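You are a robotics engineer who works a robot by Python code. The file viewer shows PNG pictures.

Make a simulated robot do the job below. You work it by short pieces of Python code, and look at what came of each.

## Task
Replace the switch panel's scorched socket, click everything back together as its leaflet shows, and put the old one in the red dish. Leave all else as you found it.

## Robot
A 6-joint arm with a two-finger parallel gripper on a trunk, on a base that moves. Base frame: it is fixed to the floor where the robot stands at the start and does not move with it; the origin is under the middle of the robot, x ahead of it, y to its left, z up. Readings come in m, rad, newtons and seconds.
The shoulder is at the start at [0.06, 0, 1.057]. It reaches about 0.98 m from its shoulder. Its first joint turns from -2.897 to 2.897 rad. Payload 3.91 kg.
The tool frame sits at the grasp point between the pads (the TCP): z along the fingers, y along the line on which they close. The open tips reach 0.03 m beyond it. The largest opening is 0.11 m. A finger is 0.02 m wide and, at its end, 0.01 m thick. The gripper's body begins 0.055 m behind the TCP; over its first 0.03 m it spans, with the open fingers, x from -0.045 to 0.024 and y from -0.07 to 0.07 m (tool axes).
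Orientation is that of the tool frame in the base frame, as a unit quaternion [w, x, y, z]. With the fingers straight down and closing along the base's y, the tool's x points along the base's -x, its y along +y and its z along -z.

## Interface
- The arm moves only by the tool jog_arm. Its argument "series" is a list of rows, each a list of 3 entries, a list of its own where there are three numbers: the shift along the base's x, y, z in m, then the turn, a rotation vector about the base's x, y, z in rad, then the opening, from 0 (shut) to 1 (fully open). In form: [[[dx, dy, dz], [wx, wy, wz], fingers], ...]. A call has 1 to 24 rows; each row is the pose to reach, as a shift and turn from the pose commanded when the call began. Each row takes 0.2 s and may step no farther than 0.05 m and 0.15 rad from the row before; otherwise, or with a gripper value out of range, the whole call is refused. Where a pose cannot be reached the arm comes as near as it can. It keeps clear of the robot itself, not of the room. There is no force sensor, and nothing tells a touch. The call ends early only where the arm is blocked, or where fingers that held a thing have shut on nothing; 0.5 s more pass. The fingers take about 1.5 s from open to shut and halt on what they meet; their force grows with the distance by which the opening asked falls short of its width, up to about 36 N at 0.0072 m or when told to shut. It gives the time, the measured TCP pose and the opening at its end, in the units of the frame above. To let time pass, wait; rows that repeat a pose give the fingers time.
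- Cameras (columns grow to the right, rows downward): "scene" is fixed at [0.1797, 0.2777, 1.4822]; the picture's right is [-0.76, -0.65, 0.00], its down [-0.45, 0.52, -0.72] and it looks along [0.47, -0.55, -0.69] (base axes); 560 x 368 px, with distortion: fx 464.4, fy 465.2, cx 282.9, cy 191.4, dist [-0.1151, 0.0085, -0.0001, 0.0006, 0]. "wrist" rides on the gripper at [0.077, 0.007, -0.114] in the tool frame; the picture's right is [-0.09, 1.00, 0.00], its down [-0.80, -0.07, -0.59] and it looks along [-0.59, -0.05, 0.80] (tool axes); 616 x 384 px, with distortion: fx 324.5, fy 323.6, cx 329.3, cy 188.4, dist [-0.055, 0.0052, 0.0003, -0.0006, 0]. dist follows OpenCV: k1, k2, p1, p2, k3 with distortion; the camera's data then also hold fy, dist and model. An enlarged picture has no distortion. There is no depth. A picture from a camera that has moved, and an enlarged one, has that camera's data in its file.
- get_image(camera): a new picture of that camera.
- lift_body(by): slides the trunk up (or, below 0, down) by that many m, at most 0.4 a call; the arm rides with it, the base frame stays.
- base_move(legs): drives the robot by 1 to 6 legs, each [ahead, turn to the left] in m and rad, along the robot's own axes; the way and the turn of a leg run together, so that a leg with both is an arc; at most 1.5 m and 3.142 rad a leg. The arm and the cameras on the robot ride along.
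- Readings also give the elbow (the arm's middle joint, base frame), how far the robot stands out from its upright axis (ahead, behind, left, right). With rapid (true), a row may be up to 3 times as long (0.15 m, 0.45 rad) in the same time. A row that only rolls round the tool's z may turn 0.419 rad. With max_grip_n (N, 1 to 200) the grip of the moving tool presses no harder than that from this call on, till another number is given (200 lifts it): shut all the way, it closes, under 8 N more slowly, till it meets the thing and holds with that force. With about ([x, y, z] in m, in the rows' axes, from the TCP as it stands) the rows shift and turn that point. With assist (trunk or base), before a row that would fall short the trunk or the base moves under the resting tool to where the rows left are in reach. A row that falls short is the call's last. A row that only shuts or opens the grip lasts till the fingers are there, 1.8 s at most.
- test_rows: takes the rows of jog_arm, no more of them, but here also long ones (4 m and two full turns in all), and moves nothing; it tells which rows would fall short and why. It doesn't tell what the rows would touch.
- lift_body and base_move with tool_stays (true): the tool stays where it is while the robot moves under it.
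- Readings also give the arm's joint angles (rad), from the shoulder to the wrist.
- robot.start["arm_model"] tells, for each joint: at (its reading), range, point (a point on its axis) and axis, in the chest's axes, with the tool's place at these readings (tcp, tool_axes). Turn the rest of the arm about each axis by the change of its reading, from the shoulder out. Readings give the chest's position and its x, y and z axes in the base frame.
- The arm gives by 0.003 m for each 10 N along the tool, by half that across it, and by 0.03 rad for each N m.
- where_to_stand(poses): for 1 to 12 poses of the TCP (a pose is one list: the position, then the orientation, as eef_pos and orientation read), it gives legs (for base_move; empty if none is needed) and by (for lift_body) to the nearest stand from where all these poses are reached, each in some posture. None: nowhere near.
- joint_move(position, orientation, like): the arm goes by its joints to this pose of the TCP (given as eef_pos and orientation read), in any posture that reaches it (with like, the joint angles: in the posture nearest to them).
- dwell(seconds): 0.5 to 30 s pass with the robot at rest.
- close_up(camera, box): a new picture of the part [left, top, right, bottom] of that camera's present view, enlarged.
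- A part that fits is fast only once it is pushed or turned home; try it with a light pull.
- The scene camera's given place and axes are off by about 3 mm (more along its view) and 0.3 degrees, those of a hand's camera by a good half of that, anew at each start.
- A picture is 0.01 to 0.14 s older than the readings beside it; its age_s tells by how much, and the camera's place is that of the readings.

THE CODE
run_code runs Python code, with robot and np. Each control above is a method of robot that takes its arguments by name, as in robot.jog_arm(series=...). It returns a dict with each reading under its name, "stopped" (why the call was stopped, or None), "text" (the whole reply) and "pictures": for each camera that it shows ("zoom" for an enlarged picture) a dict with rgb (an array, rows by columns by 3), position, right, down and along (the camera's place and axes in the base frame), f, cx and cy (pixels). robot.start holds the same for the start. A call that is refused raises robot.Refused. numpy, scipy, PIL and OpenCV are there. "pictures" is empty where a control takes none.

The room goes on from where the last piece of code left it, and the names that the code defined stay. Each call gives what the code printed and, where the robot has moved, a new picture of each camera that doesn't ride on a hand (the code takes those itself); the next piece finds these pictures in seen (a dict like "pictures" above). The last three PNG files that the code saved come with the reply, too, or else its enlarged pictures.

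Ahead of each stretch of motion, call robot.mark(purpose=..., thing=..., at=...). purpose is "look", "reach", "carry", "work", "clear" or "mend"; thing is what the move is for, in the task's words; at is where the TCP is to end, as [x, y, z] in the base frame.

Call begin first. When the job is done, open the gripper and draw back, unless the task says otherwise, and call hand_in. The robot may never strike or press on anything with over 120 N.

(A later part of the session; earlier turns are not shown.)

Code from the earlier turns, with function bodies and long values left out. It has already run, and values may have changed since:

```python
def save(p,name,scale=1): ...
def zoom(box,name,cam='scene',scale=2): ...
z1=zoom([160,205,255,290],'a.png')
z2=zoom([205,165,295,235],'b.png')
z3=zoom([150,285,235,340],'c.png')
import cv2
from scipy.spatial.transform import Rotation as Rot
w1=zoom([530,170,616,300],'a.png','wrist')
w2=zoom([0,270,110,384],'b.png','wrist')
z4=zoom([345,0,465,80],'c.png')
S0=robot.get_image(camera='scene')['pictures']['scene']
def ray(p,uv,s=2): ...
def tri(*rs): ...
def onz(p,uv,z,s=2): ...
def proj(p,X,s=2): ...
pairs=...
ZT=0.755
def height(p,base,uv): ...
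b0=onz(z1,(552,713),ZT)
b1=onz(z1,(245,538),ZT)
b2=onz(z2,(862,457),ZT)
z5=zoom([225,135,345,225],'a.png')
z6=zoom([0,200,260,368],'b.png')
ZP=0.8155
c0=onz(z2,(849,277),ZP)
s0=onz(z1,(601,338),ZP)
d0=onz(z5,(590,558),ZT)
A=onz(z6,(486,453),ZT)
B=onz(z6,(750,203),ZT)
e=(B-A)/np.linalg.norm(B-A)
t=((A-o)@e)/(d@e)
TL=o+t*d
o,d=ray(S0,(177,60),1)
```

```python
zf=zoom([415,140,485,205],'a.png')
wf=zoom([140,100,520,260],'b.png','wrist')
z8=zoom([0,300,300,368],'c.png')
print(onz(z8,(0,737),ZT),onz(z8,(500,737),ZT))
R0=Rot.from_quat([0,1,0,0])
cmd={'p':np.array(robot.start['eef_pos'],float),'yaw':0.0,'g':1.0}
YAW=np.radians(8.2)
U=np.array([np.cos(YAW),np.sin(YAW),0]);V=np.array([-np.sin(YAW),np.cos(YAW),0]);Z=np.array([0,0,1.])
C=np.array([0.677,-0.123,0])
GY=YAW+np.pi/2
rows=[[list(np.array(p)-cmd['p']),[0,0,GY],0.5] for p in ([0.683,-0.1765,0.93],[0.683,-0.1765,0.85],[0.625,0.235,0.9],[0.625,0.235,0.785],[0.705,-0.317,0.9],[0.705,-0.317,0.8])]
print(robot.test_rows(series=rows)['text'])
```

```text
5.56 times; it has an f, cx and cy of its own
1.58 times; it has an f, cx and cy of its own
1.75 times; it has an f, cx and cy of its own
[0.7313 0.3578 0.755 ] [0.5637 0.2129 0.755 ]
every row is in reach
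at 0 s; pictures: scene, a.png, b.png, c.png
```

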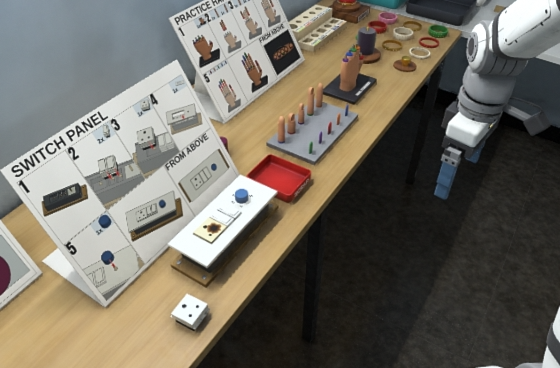

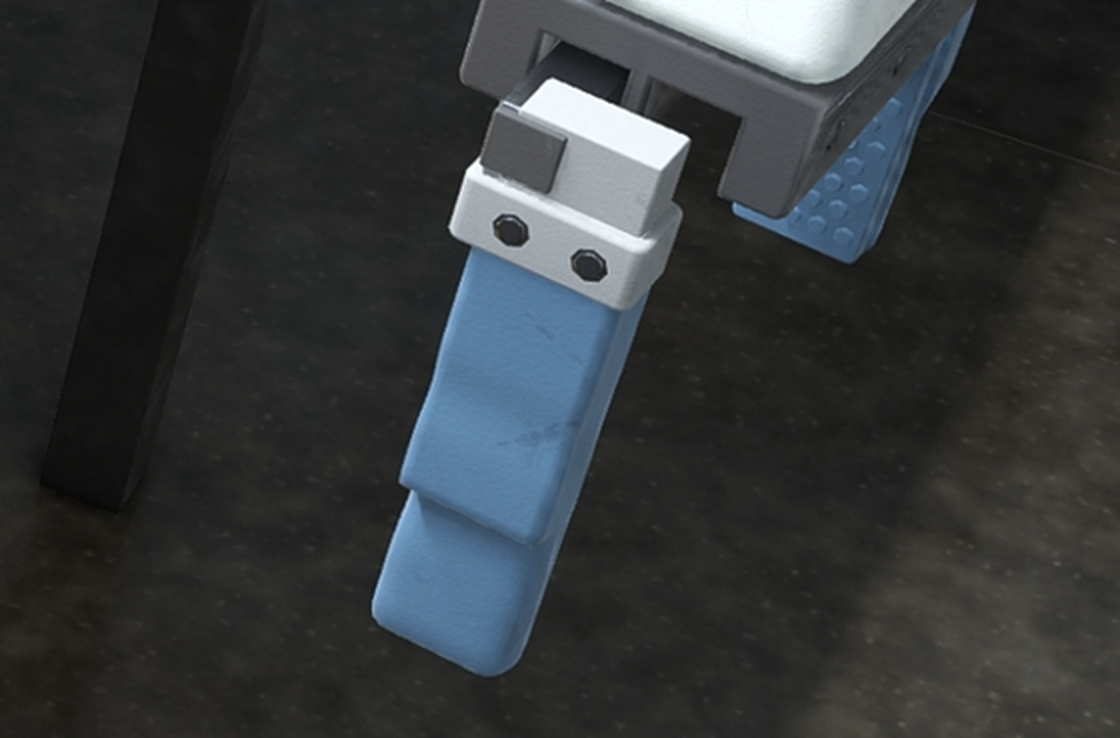

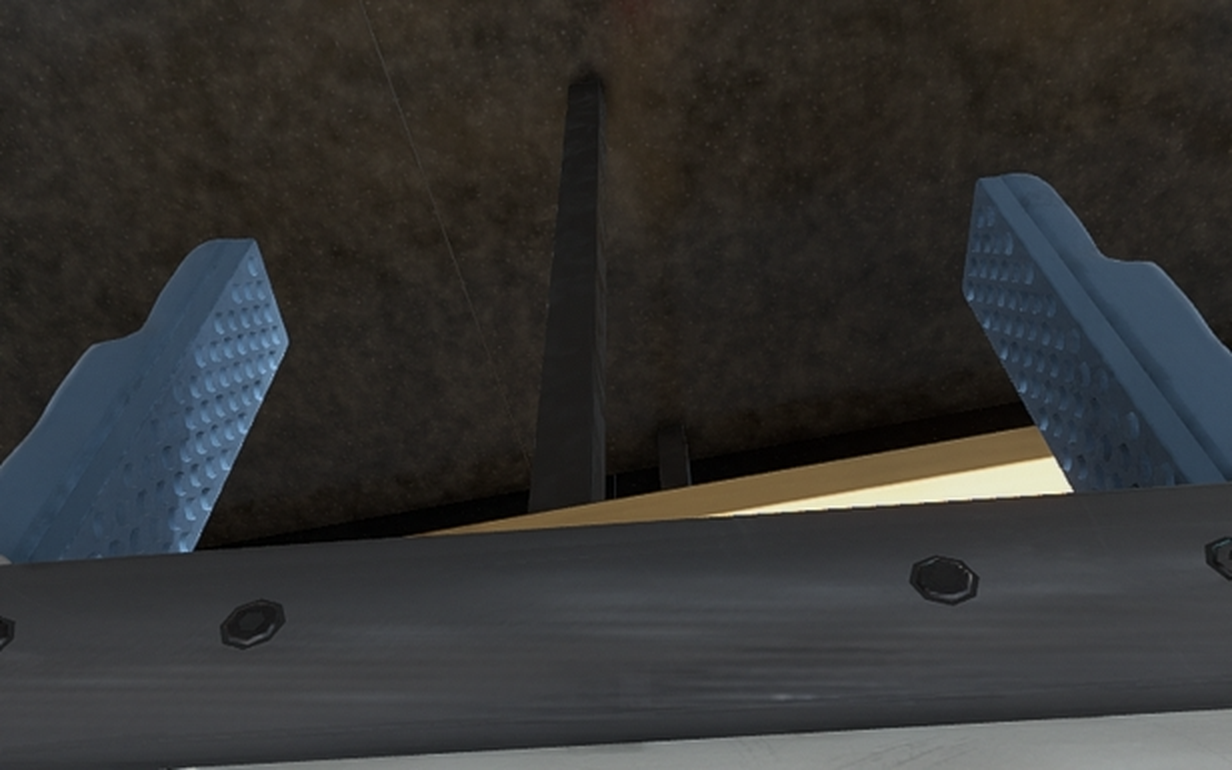

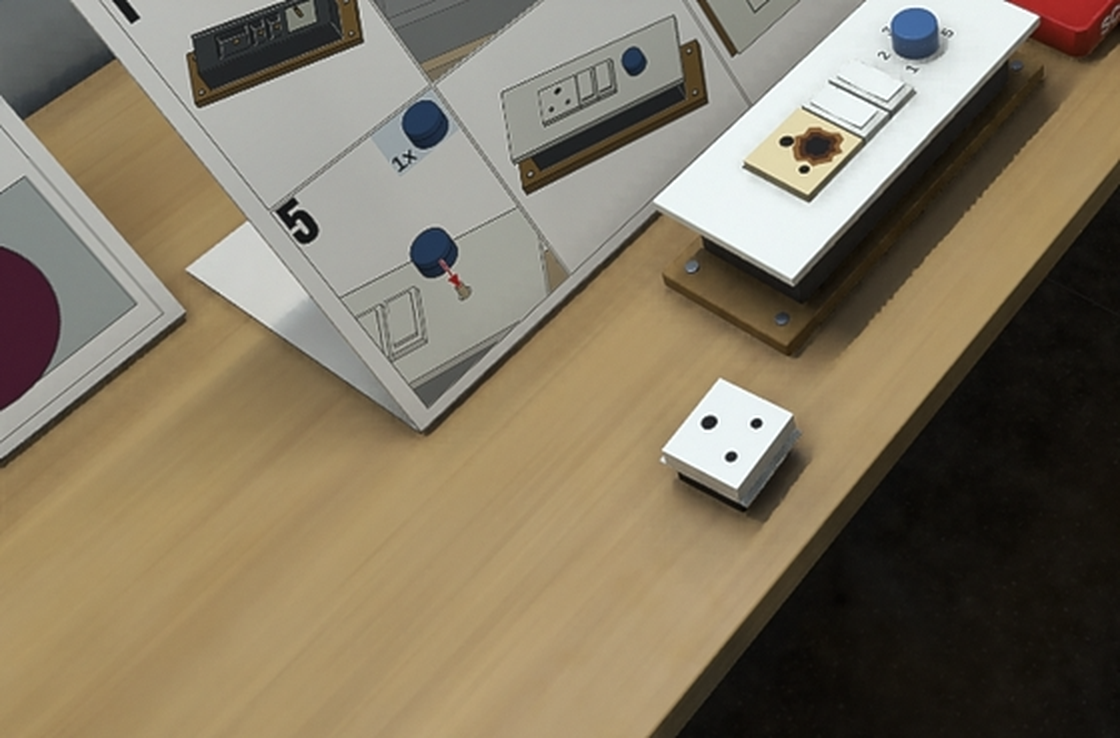

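```python
P0=np.array(robot.start['eef_pos'])
for uv in [(254,239),(289,340),(978,180),(963,290)]: print(onz(wf,uv,P0[2]-0.03)-P0)
last={}
def info(r):
    q=r['orientation'];R=Rot.from_quat([q[1],q[2],q[3],q[0]])
    err=(R*(Rot.from_rotvec([0,0,cmd['yaw']])*R0).inv()).as_rotvec()
    print('t',r['time'],'pos',r['eef_pos'],'err mm',((np.array(r['eef_pos'])-cmd['p'])*1000).round(1),'rot err',err.round(4),'open',r['opening'],'stopped',r['stopped'])
    last['r']=r;last['R']=R;last['p']=np.array(r['eef_pos'])
def send(ps,yaws,gs,**kw):
    rows=[[[float(x) for x in (p-cmd['p'])],[0,0,float(y-cmd['yaw'])],float(g)] for p,y,g in zip(ps,yaws,gs)]
    r=robot.jog_arm(series=rows,**kw)
    cmd['p']=np.array(ps[-1],float);cmd['yaw']=float(yaws[-1]);cmd['g']=float(gs[-1])
    info(r)
    if r['stopped']: print(r['text'])
    return r
def path(wps,rad=0.03):
    pts=[cmd['p']]+[np.array(w,float) for w in wps]
    out=[pts[0]]
    for i in range(1,len(pts)-1):
        a,b,c=pts[i-1:i+2]
        la,lc=np.linalg.norm(b-a),np.linalg.norm(c-b)
        pa=b+(a-b)/la*min(rad,la/2);pc=b+(c-b)/lc*min(rad,lc/2)
        for t in np.linspace(0,1,12): out.append((1-t)**2*pa+2*t*(1-t)*b+t*t*pc)
    out.append(pts[-1]);out=np.array(out)
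    s=np.r_[0,np.cumsum(np.linalg.norm(np.diff(out,axis=0),axis=1))]
    return out,s
def go(wps,n,yaw=None,g=None,rad=0.03,gspan=(0,1),yspan=(0,1),**kw):
    out,s=path(wps,rad)
    t=np.arange(1,n+1)/n; f=3*t*t-2*t**3
    ps=np.array([np.interp(f*s[-1],s,out[:,k]) for k in range(3)]).T
    yaw=cmd['yaw'] if yaw is None else yaw; g=cmd['g'] if g is None else g
    fy=np.clip((f-yspan[0])/(yspan[1]-yspan[0]),0,1);fg=np.clip((t-gspan[0])/(gspan[1]-gspan[0]),0,1)
    return send(ps,cmd['yaw']+fy*(yaw-cmd['yaw']),cmd['g']+fg*(g-cmd['g']),**kw)
def grip(g,**kw): return send([cmd['p']],[cmd['yaw']],[g],**kw)
robot.mark(purpose='reach',thing='knob of the switch panel',at=[0.683,-0.1765,0.850])
r=go([[0.66,-0.187,0.98],[0.683,-0.1765,0.915]],19,yaw=GY,g=0.5,rad=0.08)
print(r['text'])
Wa=robot.get_image(camera='wrist')['pictures']['wrist'];save(Wa,'a.png',2)
```

```text
[-0.0095 -0.0548 -0.03  ]
[ 0.0091 -0.0544 -0.03  ]
[-0.0095  0.0557 -0.03  ]
[ 0.0093  0.0556 -0.03  ]
t 4.2 pos [0.6839, -0.1764, 0.9151] err mm [0.9 0.1 0.1] rot err [-0.0015  0.0013  0.0013] open 0.0549 stopped None
time: 4.2
eef_pos: [0.6839, -0.1764, 0.9151]
orientation: [0.001, 0.756, -0.654, 0.0]
opening: 0.0549
joint angles: [0.276, 0.834, 0.0, 1.333, -0.003, 0.976, -1.988]
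elbow: [0.3679, -0.0855, 1.2971]
joints allow a turn about the tool's z of: [4.887, -0.873]
trunk travel left (down, up): [-0.482, 0.128]
robot x, y, heading: [-0.0034, 0.0008, -0.002]
stands out: [0.743, 0.26, 0.263, 0.279]
chest position: [0.0006, 0.001, 1.0554]
chest axes: [[1.0, 0.0, -0.0003], [0.0, 1.0, 0.0001], [0.0003, -0.0001, 1.0]]
at 4 s; pictures: scene, a.png
```

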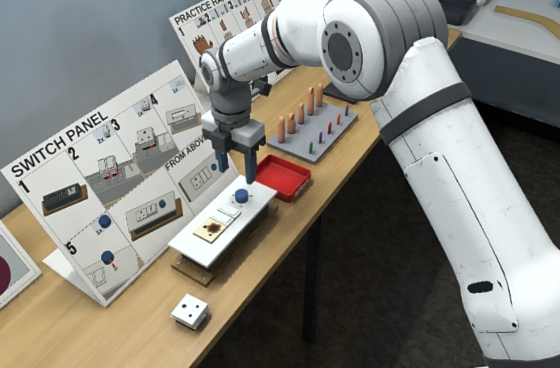

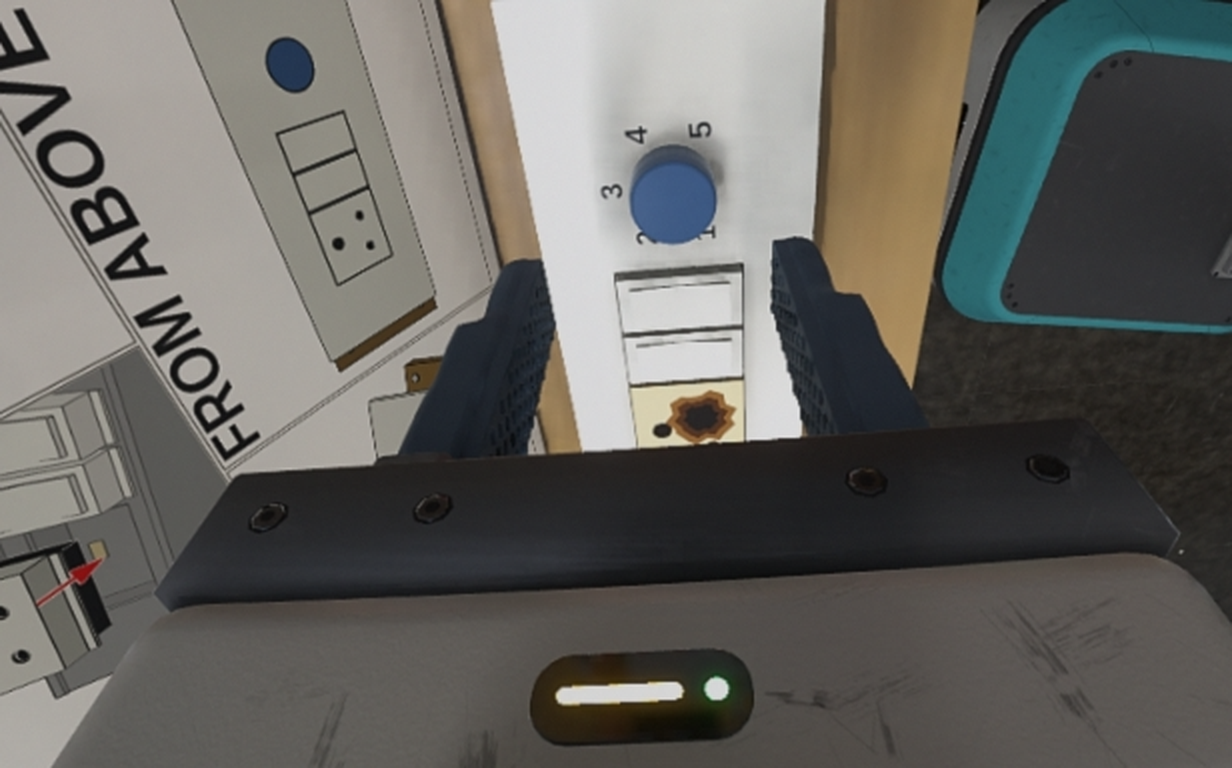

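```python
wa1=zoom([285,50,385,135],'a.png','wrist')
wa2=zoom([230,0,430,225],'b.png','wrist')
za=zoom([205,140,285,205],'c.png')
print(za['position'],za['along'])
Pa=last['p'].copy()
```

```text
4.43 times; it has an f, cx and cy of its own
1.67 times; it has an f, cx and cy of its own
5.66 times; it has an f, cx and cy of its own
[0.1797 0.2777 1.4822] [ 0.4733 -0.5471 -0.6905]
at 4 s; pictures: a.png, b.png, c.png
```

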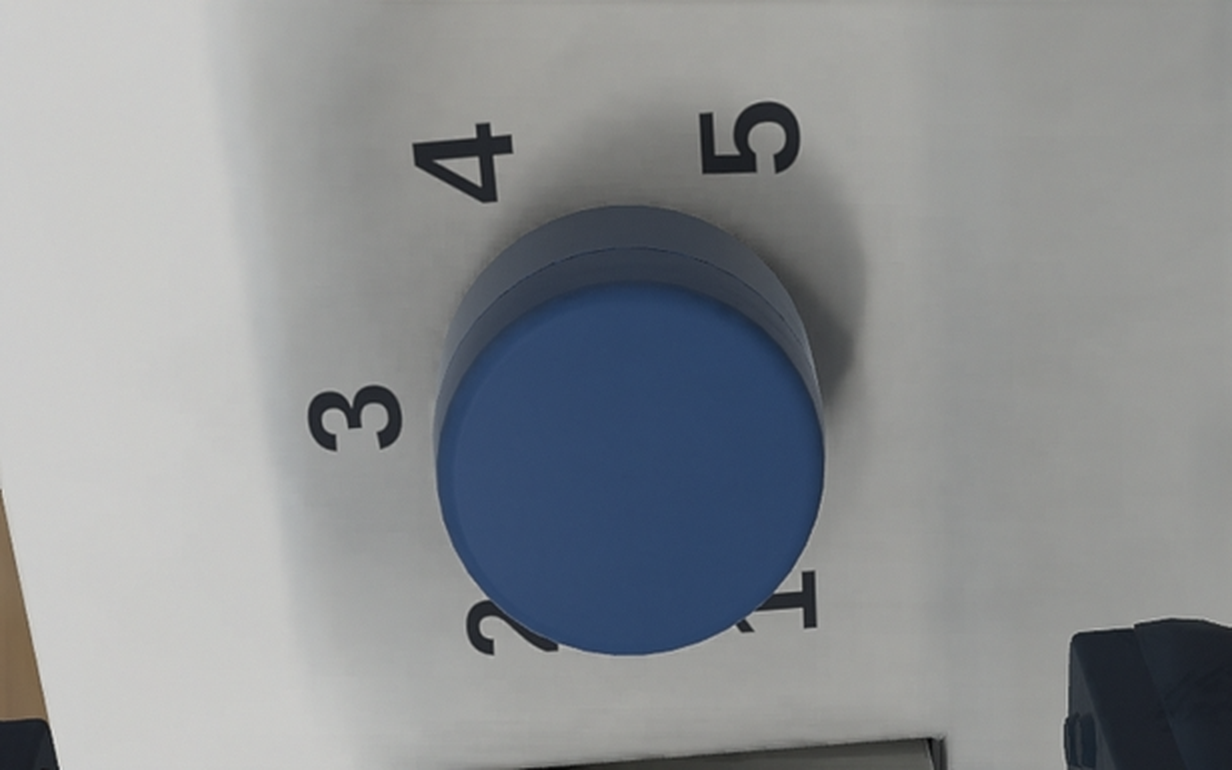

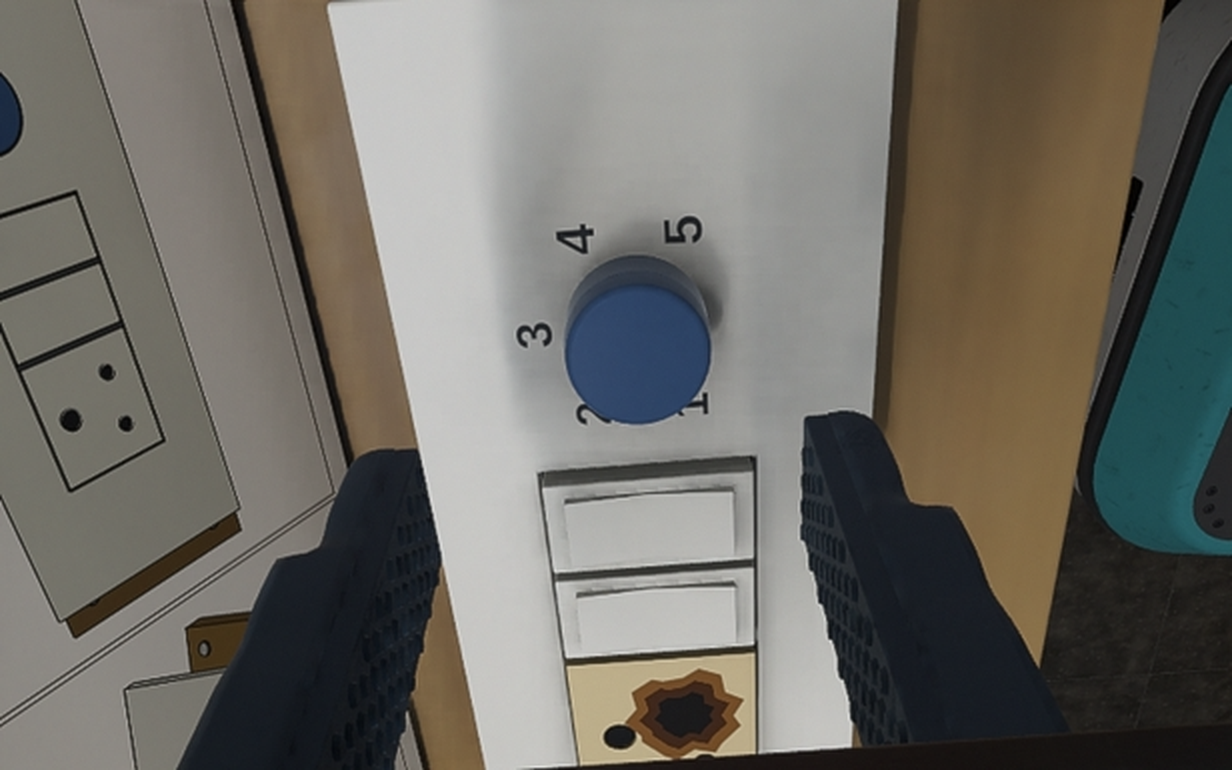

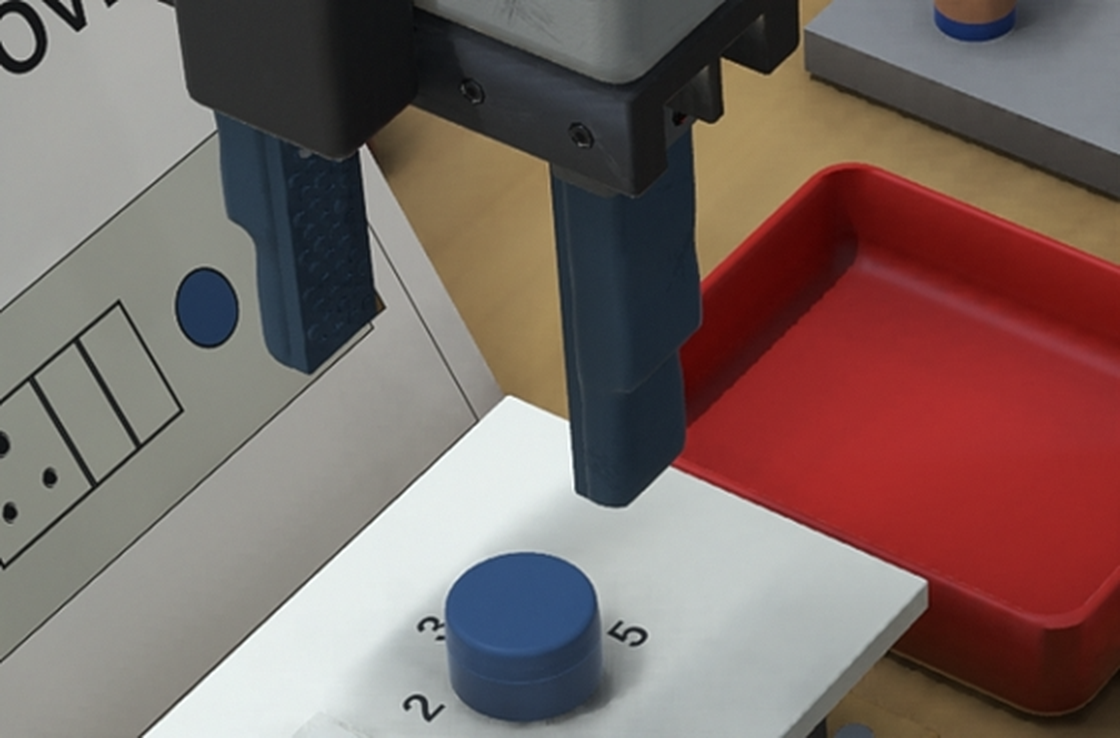

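```python
def tool(x,y,z): return last['p']+last['R'].apply([x,y,z])
def uvz(X): return np.array([(X-C)@U,(X-C)@V,X[2]])
def xyz(u,v,z): return C+u*U+v*V+z*Z
offs=[]
for t,uv in [((-0.0094,-0.0275,0.03),(309,375)),((0.0094,-0.0275,0.03),(379,313)),((-0.0094,0.0275,0.03),(576,495))]:
    X=tool(*t);o,d=ray(za,uv);e=(X-o)-((X-o)@d)*d;offs.append(e);print(proj(za,X),uv,e)
SOFF=np.mean(offs,0)
def cs(p): q=dict(p);q['position']=np.array(p['position'])+SOFF;return q
for nm,a,pa,b,pb in [('5',za,(629,634),wa1,(750,138)),('knob',za,(522,604),wa1,(632,476)),('2',za,(423,707),wa1,(513,626)),('big',z1,(545,187),wa2,(619,737)),('corner',za,(509,395),wa2,(328,5)),('sock-u-v',z1,(733,183),wa2,(756,651)),('sock+u-v',z1,(582,106),wa2,(567,662)),('window',z2,(481,503),wa1,(944,736))]:
    X,e=tri(ray(cs(a),pa),ray(b,pb));print(nm,X,uvz(X),round(e,4))
for uv in [(328,5),(416,445),(483,765),(898,2),(873,410)]: print(uvz(onz(wa2,uv,0.8155)))
```

```text
[337.6199 365.2036] (309, 375) [-0.0026 -0.0044  0.0009]
[403.9574 305.0025] (379, 313) [-0.0024 -0.0038  0.0007]
[597.87  481.388] (576, 495) [-0.0016 -0.0037  0.0015]
5 [ 0.6721 -0.198   0.8215] [-0.0156 -0.0735  0.8215] 0.0
knob [ 0.6794 -0.1794  0.8379] [-0.0057 -0.0562  0.8379] 0.0
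2 [ 0.687  -0.1605  0.8215] [ 0.0045 -0.0385  0.8215] 0.0001
big [ 0.6768 -0.0765  0.8258] [0.0064 0.0461 0.8258] 0.0002
corner [ 0.7348 -0.2308  0.8206] [ 0.0418 -0.1149  0.8206] 0.0001
sock-u-v [ 0.6462 -0.1047  0.8256] [-0.0279  0.0225  0.8256] 0.0002
sock+u-v [ 0.6901 -0.099   0.8249] [0.0163 0.0219 0.8249] 0.0007
window [ 0.6522 -0.1526  0.8209] [-0.0288 -0.0257  0.8209] 0.0
[ 0.043  -0.1145  0.8155]
[ 0.044  -0.032   0.8155]
[0.0444 0.0618 0.8155]
[-0.0543 -0.1064  0.8155]
[-0.0541 -0.0314  0.8155]
at 4 s; pictures: none, as the robot has not moved
```

```python
print(onz(z2,(571,325),0.82),onz(za,(629,634),0.82))
print(onz(z2,(849,277),0.82),onz(za,(928,582),0.82))
for k,(a,b) in pairs.items(): print(k,*tri(ray(cs(z3),a),ray(w1,b)))
# start pose finger check
for t,uv in [((0.0094,-0.055,0.03),(853,264)),((-0.0094,-0.055,0.03),(733,213))]:
    X=P0+R0.apply(t);o,d=ray(zf,uv);print(proj(zf,X),uv,(X-o)-((X-o)@d)*d)
for t,uv in [((0.0094,0.0275,0.03),(805,418)),((0.0094,-0.0275,0.03),(419,449)),((-0.0094,0.0275,0.03),(801,530))]:
    X=tool(*t);o,d=ray(wa2,uv);print(proj(wa2,X),uv,(X-o)-((X-o)@d)*d)
```

```text
[ 0.6747 -0.1942  0.82  ] [ 0.6746 -0.1943  0.82  ]
[ 0.6427 -0.2397  0.82  ] [ 0.6428 -0.2398  0.82  ]
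+x-y [0.6106 0.0335 0.7866] 0.0013895050038044553
-x-y [0.5673 0.0235 0.7863] 0.001312280509045783
-x+y [0.557  0.0688 0.7867] 0.001214457677923744
+x+y [0.6005 0.0788 0.7865] 0.001173094445284169
big [0.595  0.0537 0.7863] 0.0013519543227935168
h-y [0.577  0.0389 0.7863] 0.0013621834747028132
h+y [0.5722 0.0593 0.7865] 0.001376534030273194
fl-x+y [0.5531 0.0679 0.7745] 0.0007951355769359856
fl-x-y [0.5631 0.0227 0.7742] 0.0012507699663278043
bot-x+y [0.5601 0.0666 0.758 ] 0.0012455718277488322
[902.1916 259.9575] (853, 264) [-0.006  -0.0029  0.0022]
[785.3316 208.6468] (733, 213) [-0.0064 -0.0033  0.0023]
[799.5582 419.8584] (805, 418) [ 0.0007  0.0003 -0.    ]
[423.0831 451.0494] (419, 449) [-0.0006  0.0003  0.    ]
[797.9567 532.4575] (801, 530) [0.0004 0.0004 0.0001]
at 4 s; pictures: none, as the robot has not moved
```

```python
from scipy.optimize import least_squares
CAL={'s':np.zeros(6),'w':np.zeros(6)}
def kind(p): return 's' if p['position'][2]>1.4 else 'w'
def cc(p,cal=None):
    cal=cal or CAL; x=cal[kind(p)]
    M=np.array([p['right'],p['down'],p['along']]).T
    q={k:v for k,v in p.items()};q['position']=np.array(p['position'])+M@x[:3]
    M=M@Rot.from_rotvec(x[3:]).as_matrix();q['right'],q['down'],q['along']=M.T;return q
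Ra=last['R']
FT=[] # picture, uv, P, R, sx, sy, half opening
for uv,sx,sy in [((254,239),1,-1),((289,340),-1,-1),((978,180),1,1),((963,290),-1,1)]: FT.append((wf,uv,P0,R0,sx,sy,0.055))
for uv,sx,sy in [((853,264),1,-1),((733,213),-1,-1)]: FT.append((zf,uv,P0,R0,sx,sy,0.055))
for uv,sx,sy in [((309,375),-1,-1),((379,313),1,-1),((576,495),-1,1)]: FT.append((za,uv,Pa,Ra,sx,sy,0.02745))
for uv,sx,sy in [((805,418),1,1),((419,449),1,-1),((801,530),-1,1)]: FT.append((wa2,uv,Pa,Ra,sx,sy,0.02745))
PT={k:[(z3,a),(w1,b)] for k,(a,b) in pairs.items()}
PT['gold']=[(z4,(553,540)),(w2,(153,333))]
for nm,a,pa,b,pb in [('5',za,(629,634),wa1,(750,138)),('knob',za,(522,604),wa1,(632,476)),('2',za,(423,707),wa1,(513,626)),('obig',z1,(545,187),wa2,(619,737)),('corner',za,(509,395),wa2,(328,5)),('sock-u-v',z1,(733,183),wa2,(756,651)),('sock+u-v',z1,(582,106),wa2,(567,662)),('window',z2,(481,503),wa1,(944,736))]: PT[nm]=[(a,pa),(b,pb)]
def BA(show=True):
    names=list(PT)
    X0=np.array([tri(*[ray(cc(p),uv) for p,uv in PT[k]])[0] for k in names])
    def res(x):
        cal={'s':x[:6],'w':x[6:12]};r=list(x[:6]/np.array([.003,.003,.005,.005,.005,.005]))+list(x[6:12]/np.array([.0017,.0017,.003,.003,.003,.003]))+list(x[12:15]/0.0005)
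        for p,uv,P,R,sx,sy,h in FT:
            X=P+R.apply([sx*(0.0095+x[12]),sy*(h+0.0003+x[13]),0.0297+x[14]]);o,d=ray(cc(p,cal),uv);r+=list(np.cross(X-o,d)/(0.0006 if kind(p)=='s' else 0.0003))
        for k,X in zip(names,x[15:].reshape(-1,3)):
            for p,uv in PT[k]:
                o,d=ray(cc(p,cal),uv);r+=list(np.cross(X-o,d)/(0.0002+0.0005*np.linalg.norm(X-o)))
        return np.array(r)
    s=least_squares(res,np.r_[CAL['s'],CAL['w'],0,0,0,X0.ravel()],x_scale=0.001)
    CAL['s']=s.x[:6];CAL['w']=s.x[6:12];print(CAL,s.x[12:15],'cost',s.cost)
    out=dict(zip(names,s.x[15:].reshape(-1,3)))
    if show:
        for k in names: print(k,out[k],uvz(out[k]))
    return out
XX=BA()
for uv in [(328,5),(416,445),(483,765),(898,2),(873,410)]: print(uvz(onz(cc(wa2),uv,XX['5'][2])))
zz=XX['5'][2]
for p,uv in [(z1,(219,333)),(z1,(560,526)),(z2,(849,277)),(z2,(460,103))]: print(uvz(onz(cc(p),uv,zz)))
```

```text
{'s': array([ 0.0015,  0.0003, -0.0081,  0.002 ,  0.0035,  0.0023]), 'w': array([-0.0006,  0.0003, -0.0017, -0.0017,  0.0014,  0.0015])} [0.     0.0004 0.0001] cost 10.030713984193905
+x-y [0.6115 0.0358 0.787 ] [-0.0422  0.1665  0.787 ]
-x-y [0.568  0.0258 0.7866] [-0.0867  0.1628  0.7866]
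-x+y [0.5578 0.0716 0.7869] [-0.0902  0.2096  0.7869]
+x+y [0.6015 0.0815 0.787 ] [-0.0456  0.2131  0.787 ]
big [0.5959 0.0562 0.7867] [-0.0547  0.1889  0.7867]
h-y [0.5778 0.0414 0.7866] [-0.0748  0.1768  0.7866]
h+y [0.5731 0.062  0.7868] [-0.0765  0.1979  0.7868]
fl-x+y [0.5539 0.0707 0.7747] [-0.0942  0.2092  0.7747]
fl-x-y [0.5638 0.025  0.7744] [-0.0909  0.1627  0.7744]
bot-x+y [0.5609 0.0694 0.7581] [-0.0875  0.207   0.7581]
gold [ 0.7595 -1.0088  0.7863] [-0.0447 -0.8885  0.7863]
5 [ 0.6721 -0.1979  0.8213] [-0.0155 -0.0735  0.8213]
knob [ 0.6796 -0.1792  0.8378] [-0.0054 -0.056   0.8378]
2 [ 0.6872 -0.1601  0.8214] [ 0.0048 -0.0381  0.8214]
obig [ 0.6771 -0.0751  0.8258] [0.0069 0.0474 0.8258]
corner [ 0.7352 -0.2311  0.8207] [ 0.0422 -0.1153  0.8207]
sock-u-v [ 0.6461 -0.1035  0.8256] [-0.0278  0.0237  0.8256]
sock+u-v [ 0.6907 -0.0977  0.825 ] [0.0171 0.023  0.825 ]
window [ 0.6521 -0.152   0.8208] [-0.0288 -0.0252  0.8208]
[ 0.0421 -0.1153  0.8213]
[ 0.0432 -0.0344  0.8213]
[0.0436 0.0578 0.8213]
[-0.0533 -0.1073  0.8213]
[-0.0531 -0.0337  0.8213]
[0.0423 0.1156 0.8213]
[-0.0534  0.1165  0.8213]
[-0.054  -0.1141  0.8213]
[ 0.0419 -0.1147  0.8213]
at 4 s; pictures: none, as the robot has not moved
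```

```python
GY=np.radians(98.0)
robot.mark(purpose='reach',thing='knob of the switch panel',at=[0.6796,-0.1792,0.8545])
r=go([[0.6792,-0.1792,0.885],[0.6792,-0.1792,0.8545]],6,yaw=GY)
wb1=zoom([255,85,405,205],'a.png','wrist')
zb=zoom([205,160,285,225],'b.png')
Pb,Rb=last['p'].copy(),last['R']
```

```text
t 5.9 pos [0.6807, -0.1784, 0.855] err mm [1.5 0.8 0.5] rot err [-0.0045  0.0039  0.0033] open 0.0549 stopped None
3.17 times; it has an f, cx and cy of its own
5.66 times; it has an f, cx and cy of its own
at 6 s; pictures: scene, a.png, b.png
```

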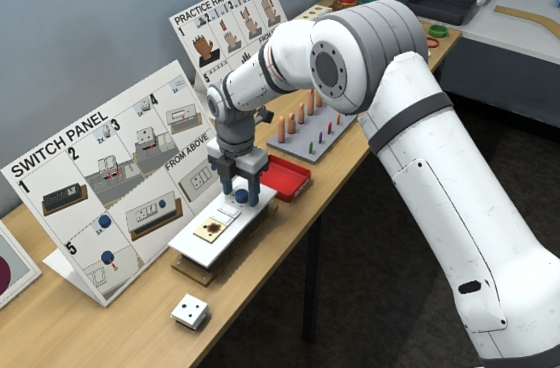

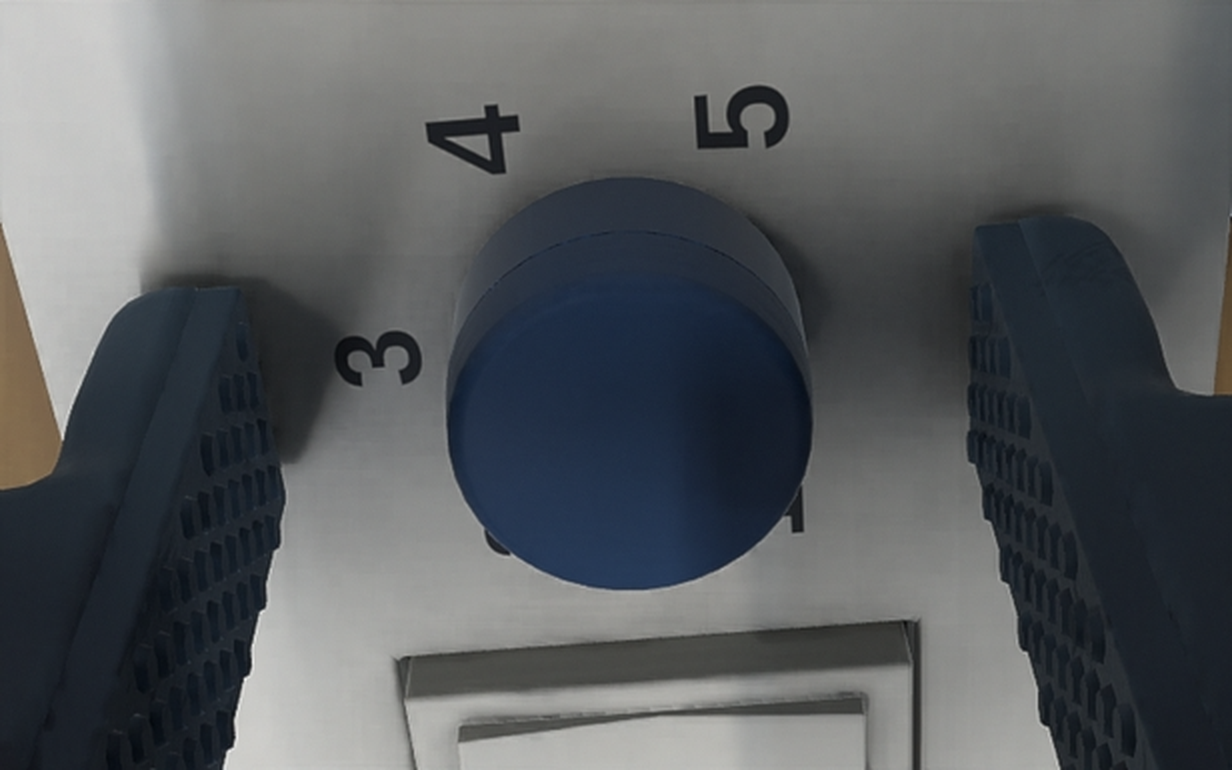

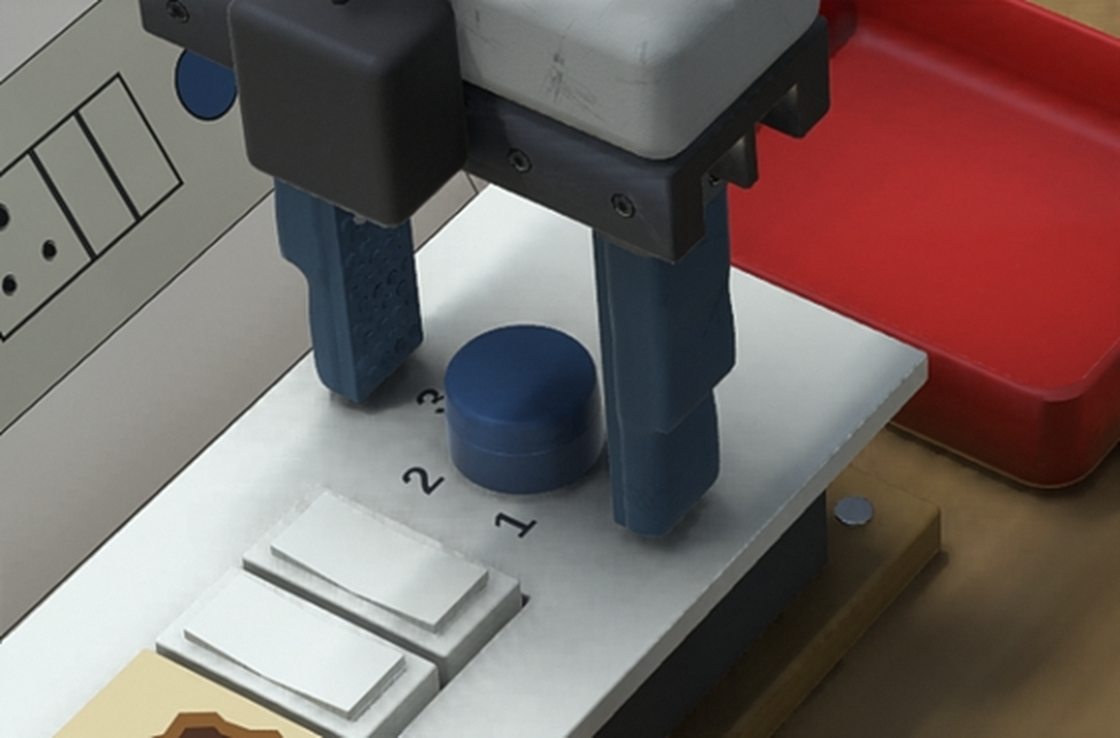

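```python
PT['5'].append((wb1,(742,117)));PT['window'].append((wb1,(920,620)))
PT['3']=[(wa1,(355,417)),(wb1,(378,358))]
PT['4a']=[(wa1,(497,202)),(wb1,(506,173))]
PT['window2']=[(wa2,(538,472)),(wb1,(396,658))]
for uv,sx,sy in [((976,227),1,1),((241,288),1,-1),((286,495),-1,-1)]: FT.append((wb1,uv,Pb,Rb,sx,sy,0.02745))
for uv,sx,sy in [((359,403),-1,-1),((424,341),1,-1),((615,522),-1,1)]: FT.append((zb,uv,Pb,Rb,sx,sy,0.02745))
XX=BA()
def circ(p,uvs,z):
    q=np.array([uvz(onz(cc(p),uv,z))[:2] for uv in uvs])
    s=np.linalg.lstsq(np.c_[2*q,np.ones(len(q))],(q**2).sum(1),rcond=None)[0]
    return s[:2],np.sqrt(s[2]+s[:2]@s[:2])
for zz in (0.836,0.837,0.838):
    print(zz,circ(wa1,[(436,470),(482,591),(630,656),(770,593),(825,455)],zz),circ(wb1,[(447,425),(484,527),(632,590),(785,510),(812,420)],zz))
print('tips',uvz(tool(0,0,0.024)))
```

```text
{'s': array([ 0.0028, -0.0013, -0.0077,  0.0004,  0.0022,  0.003 ]), 'w': array([-0.0015,  0.0008, -0.0024, -0.0005,  0.0053,  0.0026])} [0.0001 0.0005 0.0002] cost 40.47504317641209
+x-y [0.6102 0.0363 0.7894] [-0.0433  0.1672  0.7894]
-x-y [0.5669 0.0263 0.7889] [-0.0877  0.1635  0.7889]
-x+y [0.5566 0.072  0.7894] [-0.0913  0.2102  0.7894]
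+x+y [0.6002 0.0819 0.7895] [-0.0468  0.2137  0.7895]
big [0.5947 0.0567 0.7891] [-0.0558  0.1896  0.7891]
h-y [0.5766 0.0418 0.789 ] [-0.0759  0.1775  0.789 ]
h+y [0.5719 0.0624 0.7892] [-0.0776  0.1985  0.7892]
fl-x+y [0.5528 0.0711 0.7772] [-0.0953  0.2098  0.7772]
fl-x-y [0.5627 0.0256 0.7767] [-0.0919  0.1634  0.7767]
bot-x+y [0.5597 0.0699 0.7607] [-0.0886  0.2076  0.7607]
gold [ 0.759  -1.0066  0.785 ] [-0.0448 -0.8862  0.785 ]
5 [ 0.6719 -0.1983  0.8209] [-0.0158 -0.0738  0.8209]
knob [ 0.6797 -0.1791  0.838 ] [-0.0054 -0.0559  0.838 ]
2 [ 0.6872 -0.16    0.8216] [ 0.0048 -0.0381  0.8216]
obig [ 0.677  -0.0752  0.8263] [0.0068 0.0473 0.8263]
corner [ 0.7355 -0.2311  0.8205] [ 0.0425 -0.1154  0.8205]
sock-u-v [ 0.646  -0.1035  0.826 ] [-0.0279  0.0237  0.826 ]
sock+u-v [ 0.6906 -0.0978  0.8254] [0.0171 0.023  0.8254]
window [ 0.6517 -0.1523  0.8204] [-0.0292 -0.0254  0.8204]
3 [ 0.7    -0.1732  0.8138] [ 0.0156 -0.053   0.8138]
4a [ 0.6896 -0.19    0.8131] [ 0.003  -0.0682  0.8131]
window2 [ 0.6988 -0.142   0.8142] [ 0.0188 -0.0219  0.8142]
0.836 (array([-0.0052, -0.0552]), np.float64(0.01378408884687453)) (array([-0.0058, -0.0559]), np.float64(0.013626778315649905))
0.837 (array([-0.0052, -0.0556]), np.float64(0.01371398851284619)) (array([-0.0058, -0.0565]), np.float64(0.013525031410831577))
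0.838 (array([-0.0052, -0.056 ]), np.float64(0.013643888178818332)) (array([-0.0058, -0.0571]), np.float64(0.013423284506013279))
tips [-0.0043 -0.0555  0.831 ]
at 6 s; pictures: none, as the robot has not moved
```

```python
STOPS=[(P0,R0),(Pa,Ra),(Pb,Rb)]
CAL['d']=np.zeros((3,6))
def stop_of(p):
    for i,(P,R) in enumerate(STOPS):
        if np.linalg.norm(P+R.apply([0.077,0.007,-0.114])-p['position'])<0.0012: return i
def stop_idx(P):
    for i,(Q,R) in enumerate(STOPS):
        if np.linalg.norm(P-Q)<1e-6: return i
def cc(p,cal=None):
    cal=cal or CAL; x=cal[kind(p)]
    M=np.array([p['right'],p['down'],p['along']]).T
    q=dict(p);pos=np.array(p['position'])+M@x[:3]
    M=M@Rot.from_rotvec(x[3:]).as_matrix()
    if kind(p)=='w':
        if p.get('stop') is None: p['stop']=stop_of(p)
        i=p['stop']
        if i is not None and i<len(cal['d']):
            d=cal['d'][i];D=Rot.from_rotvec(d[3:]).as_matrix();P=STOPS[i][0];pos=P+d[:3]+D@(pos-P);M=D@M
    q['position']=pos;q['right'],q['down'],q['along']=M.T;return q
def BA(show=True):
    names=list(PT);ns=len(STOPS)
    D0=np.zeros((ns,6));D0[:len(CAL['d'])]=CAL['d'];CAL['d']=D0
    X0=np.array([tri(*[ray(cc(p),uv) for p,uv in PT[k]])[0] for k in names])
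    def res(x):
        cal={'s':x[:6],'w':x[6:12],'d':x[15:15+6*ns].reshape(ns,6)};cache={}
        def c(p):
            if id(p) not in cache: cache[id(p)]=cc(p,cal)
            return cache[id(p)]
        r=list(x[:6]/np.array([.003,.003,.005,.005,.005,.005]))+list(x[6:12]/np.array([.0017,.0017,.003,.003,.003,.003]))+list(x[12:15]/0.0005)+list((cal['d']/np.array([.0005]*3+[.003]*3)).ravel())
        for p,uv,P,R,sx,sy,h in FT:
            dd=cal['d'][stop_idx(P)];a=R.apply([sx*(0.0095+x[12]),sy*(h+0.0003+x[13]),0.0297+x[14]])
            X=P+dd[:3]+a+np.cross(dd[3:],a);o,d=ray(c(p),uv);e=X-o;r+=list((e-(e@d)*d)/(0.0004 if kind(p)=='s' else 0.00025))
        for k,X in zip(names,x[15+6*ns:].reshape(-1,3)):
            for p,uv in PT[k]:
                o,d=ray(c(p),uv);e=X-o;r+=list((e-(e@d)*d)/(0.0001+0.0004*np.linalg.norm(e)))
        return np.array(r)
    s=least_squares(res,np.r_[CAL['s'],CAL['w'],0,0,0,D0.ravel(),X0.ravel()],x_scale=0.001,max_nfev=6)
    CAL['s']=s.x[:6];CAL['w']=s.x[6:12];CAL['d']=s.x[15:15+6*ns].reshape(ns,6);print(CAL,s.x[12:15],'cost',s.cost)
    out=dict(zip(names,s.x[15+6*ns:].reshape(-1,3)))
    if show:
        for k in names: print(k,out[k],uvz(out[k]))
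    return out
XX=BA()
for zz in (0.836,0.837,0.838):
    print(zz,circ(wa1,[(436,470),(482,591),(630,656),(770,593),(825,455)],zz),circ(wb1,[(447,425),(484,527),(632,590),(785,510),(812,420)],zz))
print('tips',uvz(tool(0,0,0.024)+CAL['d'][2][:3]))
```

```text
{'s': array([ 0.0016, -0.0029, -0.008 , -0.0015,  0.0036,  0.0019]), 'w': array([-0.0022,  0.0013, -0.0028,  0.0036,  0.009 ,  0.003 ]), 'd': array([[ 0.0001, -0.0001,  0.0002, -0.0031, -0.003 , -0.0018],
       [ 0.0004, -0.0001, -0.    , -0.0004, -0.0005, -0.0014],
       [-0.0002, -0.0003, -0.001 , -0.0006,  0.0012, -0.0008]])} [0.0001 0.0007 0.0002] cost 39.670384892491484
+x-y [0.6099 0.0364 0.7896] [-0.0437  0.1673  0.7896]
-x-y [0.5665 0.0264 0.7892] [-0.088   0.1636  0.7892]
-x+y [0.5563 0.0721 0.7897] [-0.0917  0.2103  0.7897]
+x+y [0.5998 0.0819 0.7898] [-0.0472  0.2138  0.7898]
big [0.5943 0.0567 0.7894] [-0.0562  0.1897  0.7894]
h-y [0.5762 0.0419 0.7893] [-0.0762  0.1776  0.7893]
h+y [0.5715 0.0625 0.7895] [-0.0779  0.1986  0.7895]
fl-x+y [0.5524 0.0712 0.7776] [-0.0956  0.21    0.7776]
fl-x-y [0.5624 0.0256 0.777 ] [-0.0923  0.1635  0.777 ]
bot-x+y [0.5593 0.0699 0.761 ] [-0.089   0.2078  0.761 ]
gold [ 0.7576 -1.0051  0.7855] [-0.046  -0.8846  0.7855]
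5 [ 0.6719 -0.1986  0.8204] [-0.0159 -0.0741  0.8204]
knob [ 0.6796 -0.1795  0.8375] [-0.0055 -0.0562  0.8375]
2 [ 0.6871 -0.1604  0.821 ] [ 0.0047 -0.0384  0.821 ]
obig [ 0.6767 -0.0755  0.8257] [0.0065 0.0471 0.8257]
corner [ 0.7358 -0.2316  0.8196] [ 0.0427 -0.1159  0.8196]
sock-u-v [ 0.6457 -0.1039  0.8256] [-0.0282  0.0234  0.8256]
sock+u-v [ 0.6905 -0.098   0.8249] [0.0169 0.0228 0.8249]
window [ 0.6515 -0.1526  0.82  ] [-0.0295 -0.0256  0.82  ]
3 [ 0.6999 -0.1746  0.8158] [ 0.0153 -0.0544  0.8158]
4a [ 0.6896 -0.1914  0.8157] [ 0.0028 -0.0696  0.8157]
window2 [ 0.6986 -0.1434  0.8156] [ 0.0185 -0.0233  0.8156]
0.836 (array([-0.0053, -0.0558]), np.float64(0.013804021207130337)) (array([-0.0057, -0.0562]), np.float64(0.013653468554359529))
0.837 (array([-0.0053, -0.0562]), np.float64(0.013734021877365903)) (array([-0.0057, -0.0568]), np.float64(0.01355195171973919))
0.838 (array([-0.0053, -0.0565]), np.float64(0.01366402254760129)) (array([-0.0057, -0.0574]), np.float64(0.013450434885119062))
tips [-0.0046 -0.0557  0.83  ]
at 6 s; pictures: none, as the robot has not moved
```

```python
def resid():
    for p,uv,P,R,sx,sy,h in FT:
        dd=CAL['d'][stop_idx(P)];a=R.apply([sx*0.0096,sy*(h+0.001),0.0299]);X=P+dd[:3]+a+np.cross(dd[3:],a)
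        print(kind(p),stop_idx(P),uv,(proj(cc(p),X)-uv).round(1))
    for k in PT: print(k,[(proj(cc(p),XX[k])-uv).round(1).tolist() for p,uv in PT[k]])
resid()
for p in (wf,wa2,wb1): print({k:v for k,v in p.items() if k!='rgb'})
for p,uv,P,R,sx,sy,h in FT:
    if kind(p)=='w':
        o,d=ray(p,uv);o=R.inv().apply(o-P);d=R.inv().apply(d);print(h,o,o+d*(0.03-o[2])/d[2])
```

```text
w 0 (254, 239) [ 1.4 -0.6]
w 0 (289, 340) [-0.4  1.7]
w 0 (978, 180) [-1.  -1.1]
w 0 (963, 290) [-0.5 -0.8]
s 0 (853, 264) [-1.6  0.7]
s 0 (733, 213) [ 1.1 -0.5]
s 1 (309, 375) [-1.3 -0.8]
s 1 (379, 313) [-4. -0.]
s 1 (576, 495) [-1.5 -1.3]
w 1 (805, 418) [-0.4 -1.2]
w 1 (419, 449) [ 2.4 -0.4]
w 1 (801, 530) [1.1 0. ]
w 2 (976, 227) [-1.3  1.4]
w 2 (241, 288) [-2.4  1.4]
w 2 (286, 495) [-3.   4.3]
s 2 (359, 403) [ 2.9 -0.1]
s 2 (424, 341) [1.7 0. ]
s 2 (615, 522) [2.8 0.2]
+x-y [[0.4, 1.1], [0.1, 0.6]]
-x-y [[0.1, 0.4], [0.1, 0.4]]
-x+y [[-0.1, -0.1], [0.2, 0.2]]
+x+y [[-0.2, -0.5], [0.2, 0.0]]
big [[0.4, 0.9], [0.1, 0.5]]
h-y [[0.4, 0.9], [0.1, 0.5]]
h+y [[0.5, 1.1], [0.1, 0.6]]
fl-x+y [[-2.0, -3.6], [0.5, -1.2]]
fl-x-y [[-0.1, -0.1], [0.2, 0.2]]
bot-x+y [[-0.0, 0.1], [0.2, 0.2]]
gold [[-0.8, 1.0], [-0.6, 0.5]]
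5 [[1.7, 1.4], [1.8, -3.5], [-2.1, 2.7]]
knob [[-1.0, -0.0], [0.2, -0.3]]
2 [[-0.9, -0.1], [0.2, -0.3]]
obig [[-0.1, 0.0], [-0.0, -0.1]]
corner [[-1.8, -0.2], [0.2, -0.1]]
sock-u-v [[0.4, 0.2], [-0.1, -0.0]]
sock+u-v [[-4.2, -1.5], [0.6, -0.5]]
window [[3.1, 2.4], [1.5, -4.4], [-2.3, 3.5]]
3 [[2.0, 0.6], [-1.7, -0.4]]
4a [[2.3, 0.5], [-1.9, -0.3]]
window2 [[0.9, 0.2], [-2.0, -0.4]]
{'position': array([ 0.2498, -0.3412,  1.1171]), 'right': array([ 0.0881,  0.9961, -0.0009]), 'down': array([ 0.802 , -0.0704,  0.5931]), 'along': array([ 0.5908, -0.053 , -0.805 ]), 'f': 513.8, 'cx': 306.4, 'cy': 206.2, 'age_s': 0.019, 'stop': 0}
{'position': array([ 0.689 , -0.2543,  1.0302]), 'right': array([-0.9984, -0.0557,  0.0036]), 'down': array([-0.0427,  0.804 ,  0.5931]), 'along': array([-0.0359,  0.592 , -0.8052]), 'f': 541.4, 'cx': 306.5, 'cy': 323.3, 'age_s': 0.031, 'stop': None}
{'position': array([ 0.685 , -0.2562,  0.9675]), 'right': array([-0.9985, -0.0542,  0.0066]), 'down': array([-0.0397,  0.8036,  0.5937]), 'along': array([-0.0374,  0.5926, -0.8046]), 'f': 1029.6, 'cx': 305.5, 'cy': 332.0, 'age_s': 0.03, 'stop': None}
0.055 [ 0.077   0.0072 -0.114 ] [ 0.0095 -0.0548  0.03  ]
0.055 [ 0.077   0.0072 -0.114 ] [-0.0091 -0.0544  0.03  ]
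0.055 [ 0.077   0.0072 -0.114 ] [0.0095 0.0557 0.03  ]
0.055 [ 0.077   0.0072 -0.114 ] [-0.0093  0.0556  0.03  ]
0.02745 [ 0.078   0.0063 -0.115 ] [0.0096 0.0283 0.03  ]
0.02745 [ 0.078   0.0063 -0.115 ] [ 0.0098 -0.028   0.03  ]
0.02745 [ 0.078   0.0063 -0.115 ] [-0.009  0.028  0.03 ]
0.02745 [ 0.0781  0.0073 -0.1122] [0.0105 0.0289 0.03  ]
0.02745 [ 0.0781  0.0073 -0.1122] [ 0.0105 -0.0265  0.03  ]
0.02745 [ 0.0781  0.0073 -0.1122] [-0.008  -0.0265  0.03  ]
at 6 s; pictures: none, as the robot has not moved
```

```python
Mw=R0.inv().as_matrix()@np.array([wf['right'],wf['down'],wf['along']]).T; tw=R0.inv().apply(wf['position']-P0)
def pose_of(p):
    R=Rot.from_matrix(np.array([p['right'],p['down'],p['along']]).T@Mw.T); return np.array(p['position'])-R.apply(tw),R
def now(show=True):
    r=robot.get_image(camera='wrist');p=r['pictures']['wrist'];P,R=pose_of(p);last['p'],last['R']=P,R
    if show: print('now',P,'uvz',uvz(P),'err mm',((P-cmd['p'])*1000).round(1),'rot',(R*(Rot.from_rotvec([0,0,cmd['yaw']])*R0).inv()).as_rotvec().round(4))
    return p
r=robot.get_image(camera='wrist');print(r.keys())
now()
Pa2,Ra2=pose_of(wa2);Pb2,Rb2=pose_of(wb1);print(Pa2,pose_of(wa1)[0],pose_of(Wa)[0],Pb2)
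FT=[(p,uv,*({0:(P0,R0),1:(Pa2,Ra2),2:(Pb2,Rb2)}[stop_idx(P)]),sx,sy,h) for p,uv,P,R,sx,sy,h in FT]
STOPS[:]=[(P0,R0),(Pa2,Ra2),(Pb2,Rb2)]
XX=BA()
for zz in (0.836,0.837,0.838):
    print(zz,circ(wa1,[(436,470),(482,591),(630,656),(770,593),(825,455)],zz),circ(wb1,[(447,425),(484,527),(632,590),(785,510),(812,420)],zz))
print('tips',uvz(tool(0,0,0.024)+CAL['d'][2][:3]))
```

```text
dict_keys(['stopped', 'text', 'taken', 'pictures'])
now [ 0.6803 -0.1789  0.8536] uvz [-0.0047 -0.0558  0.8536] err mm [ 1.1  0.3 -0.9] rot [0.0004 0.0075 0.0028]
[ 0.6846 -0.1771  0.9162] [ 0.6846 -0.1771  0.9162] [ 0.6846 -0.1771  0.9162] [ 0.6803 -0.1789  0.8536]
{'s': array([ 0.0017, -0.0009, -0.0065,  0.001 ,  0.0038,  0.0027]), 'w': array([-0.0009,  0.0005, -0.0021, -0.0003,  0.0018,  0.0007]), 'd': array([[ 0.0002, -0.0001,  0.0001,  0.0018, -0.0014, -0.0006],
       [-0.0005, -0.    , -0.0009, -0.0021,  0.0004,  0.0002],
       [ 0.0003,  0.0001,  0.0007,  0.0001, -0.0009, -0.0009]])} [0.     0.0005 0.0001] cost 15.223214270696754
+x-y [0.6106 0.0353 0.7888] [-0.0431  0.1662  0.7888]
-x-y [0.5673 0.0254 0.7883] [-0.0874  0.1625  0.7883]
-x+y [0.5571 0.071  0.7887] [-0.091   0.2092  0.7887]
+x+y [0.6007 0.0809 0.7888] [-0.0465  0.2127  0.7888]
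big [0.5951 0.0557 0.7885] [-0.0556  0.1885  0.7885]
h-y [0.577  0.0409 0.7884] [-0.0756  0.1765  0.7884]
h+y [0.5723 0.0615 0.7886] [-0.0773  0.1975  0.7886]
fl-x+y [0.5533 0.0701 0.7766] [-0.0949  0.2088  0.7766]
fl-x-y [0.5632 0.0246 0.7762] [-0.0916  0.1624  0.7762]
bot-x+y [0.5602 0.0689 0.76  ] [-0.0883  0.2066  0.76  ]
gold [ 0.7575 -1.0057  0.7871] [-0.0462 -0.8852  0.7871]
5 [ 0.672  -0.1987  0.8212] [-0.0158 -0.0742  0.8212]
knob [ 0.6794 -0.1799  0.8379] [-0.0057 -0.0567  0.8379]
2 [ 0.687  -0.1609  0.8214] [ 0.0045 -0.0389  0.8214]
obig [ 0.6768 -0.0763  0.8257] [0.0065 0.0463 0.8257]
corner [ 0.7349 -0.2316  0.8208] [ 0.0418 -0.1158  0.8208]
sock-u-v [ 0.646  -0.1046  0.8254] [-0.0281  0.0226  0.8254]
sock+u-v [ 0.6904 -0.0988  0.8249] [0.0168 0.0221 0.8249]
window [ 0.6519 -0.1529  0.8207] [-0.0291 -0.026   0.8207]
3 [ 0.6996 -0.1767  0.8207] [ 0.0147 -0.0564  0.8207]
4a [ 0.6896 -0.1929  0.8203] [ 0.0025 -0.071   0.8203]
window2 [ 0.6984 -0.1464  0.8206] [ 0.0179 -0.0262  0.8206]
0.836 (array([-0.0056, -0.056 ]), np.float64(0.013686508532565575)) (array([-0.0055, -0.0558]), np.float64(0.013656061496718639))
0.837 (array([-0.0056, -0.0564]), np.float64(0.013616479206855724)) (array([-0.0055, -0.0564]), np.float64(0.013554336517081675))
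0.838 (array([-0.0056, -0.0568]), np.float64(0.013546449881145738)) (array([-0.0056, -0.057 ]), np.float64(0.013452611537443513))
tips [-0.0045 -0.0557  0.8303]
at 6 s; pictures: none, as the robot has not moved
```

```python
ZT=0.760
robot.mark(purpose='work',thing='knob of the switch panel: pull it off',at=[0.6794,-0.1797,0.885])
pk=cmd['p']-0.001*U-0.0005*V
send([pk,pk],[GY,GY],[0.4,0.0])
KNOB_CMD=cmd['p'].copy(); now()
wk0=zoom([255,85,405,205],'a.png','wrist'); zk0=robot.close_up(camera='scene',box=[205,160,285,225])['pictures']['zoom']
go([pk+0.03*Z],7); now()
wk1=zoom([255,85,405,205],'b.png','wrist')
zk1=zoom([205,160,285,225],'c.png')
```

```text
t 7.2 pos [0.6794, -0.1795, 0.8555] err mm [1.1 0.3 1. ] rot err [-0.     -0.      0.0033] open 0.027 stopped None
now [ 0.6799 -0.1794  0.8551] uvz [-0.0052 -0.0562  0.8551] err mm [1.6 0.4 0.6] rot [0.0032 0.0034 0.0019]
3.17 times; it has an f, cx and cy of its own
t 9.1 pos [0.6805, -0.1794, 0.8853] err mm [2.2 0.4 0.8] rot err [-0.     -0.      0.0005] open 0.027 stopped None
now [ 0.6803 -0.1805  0.8867] uvz [-0.005  -0.0574  0.8867] err mm [ 2.  -0.7  2.2] rot [ 0.0028 -0.0005  0.0037]
3.17 times; it has an f, cx and cy of its own
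5.66 times; it has an f, cx and cy of its own
at 9 s; pictures: scene, a.png, b.png, c.png
```

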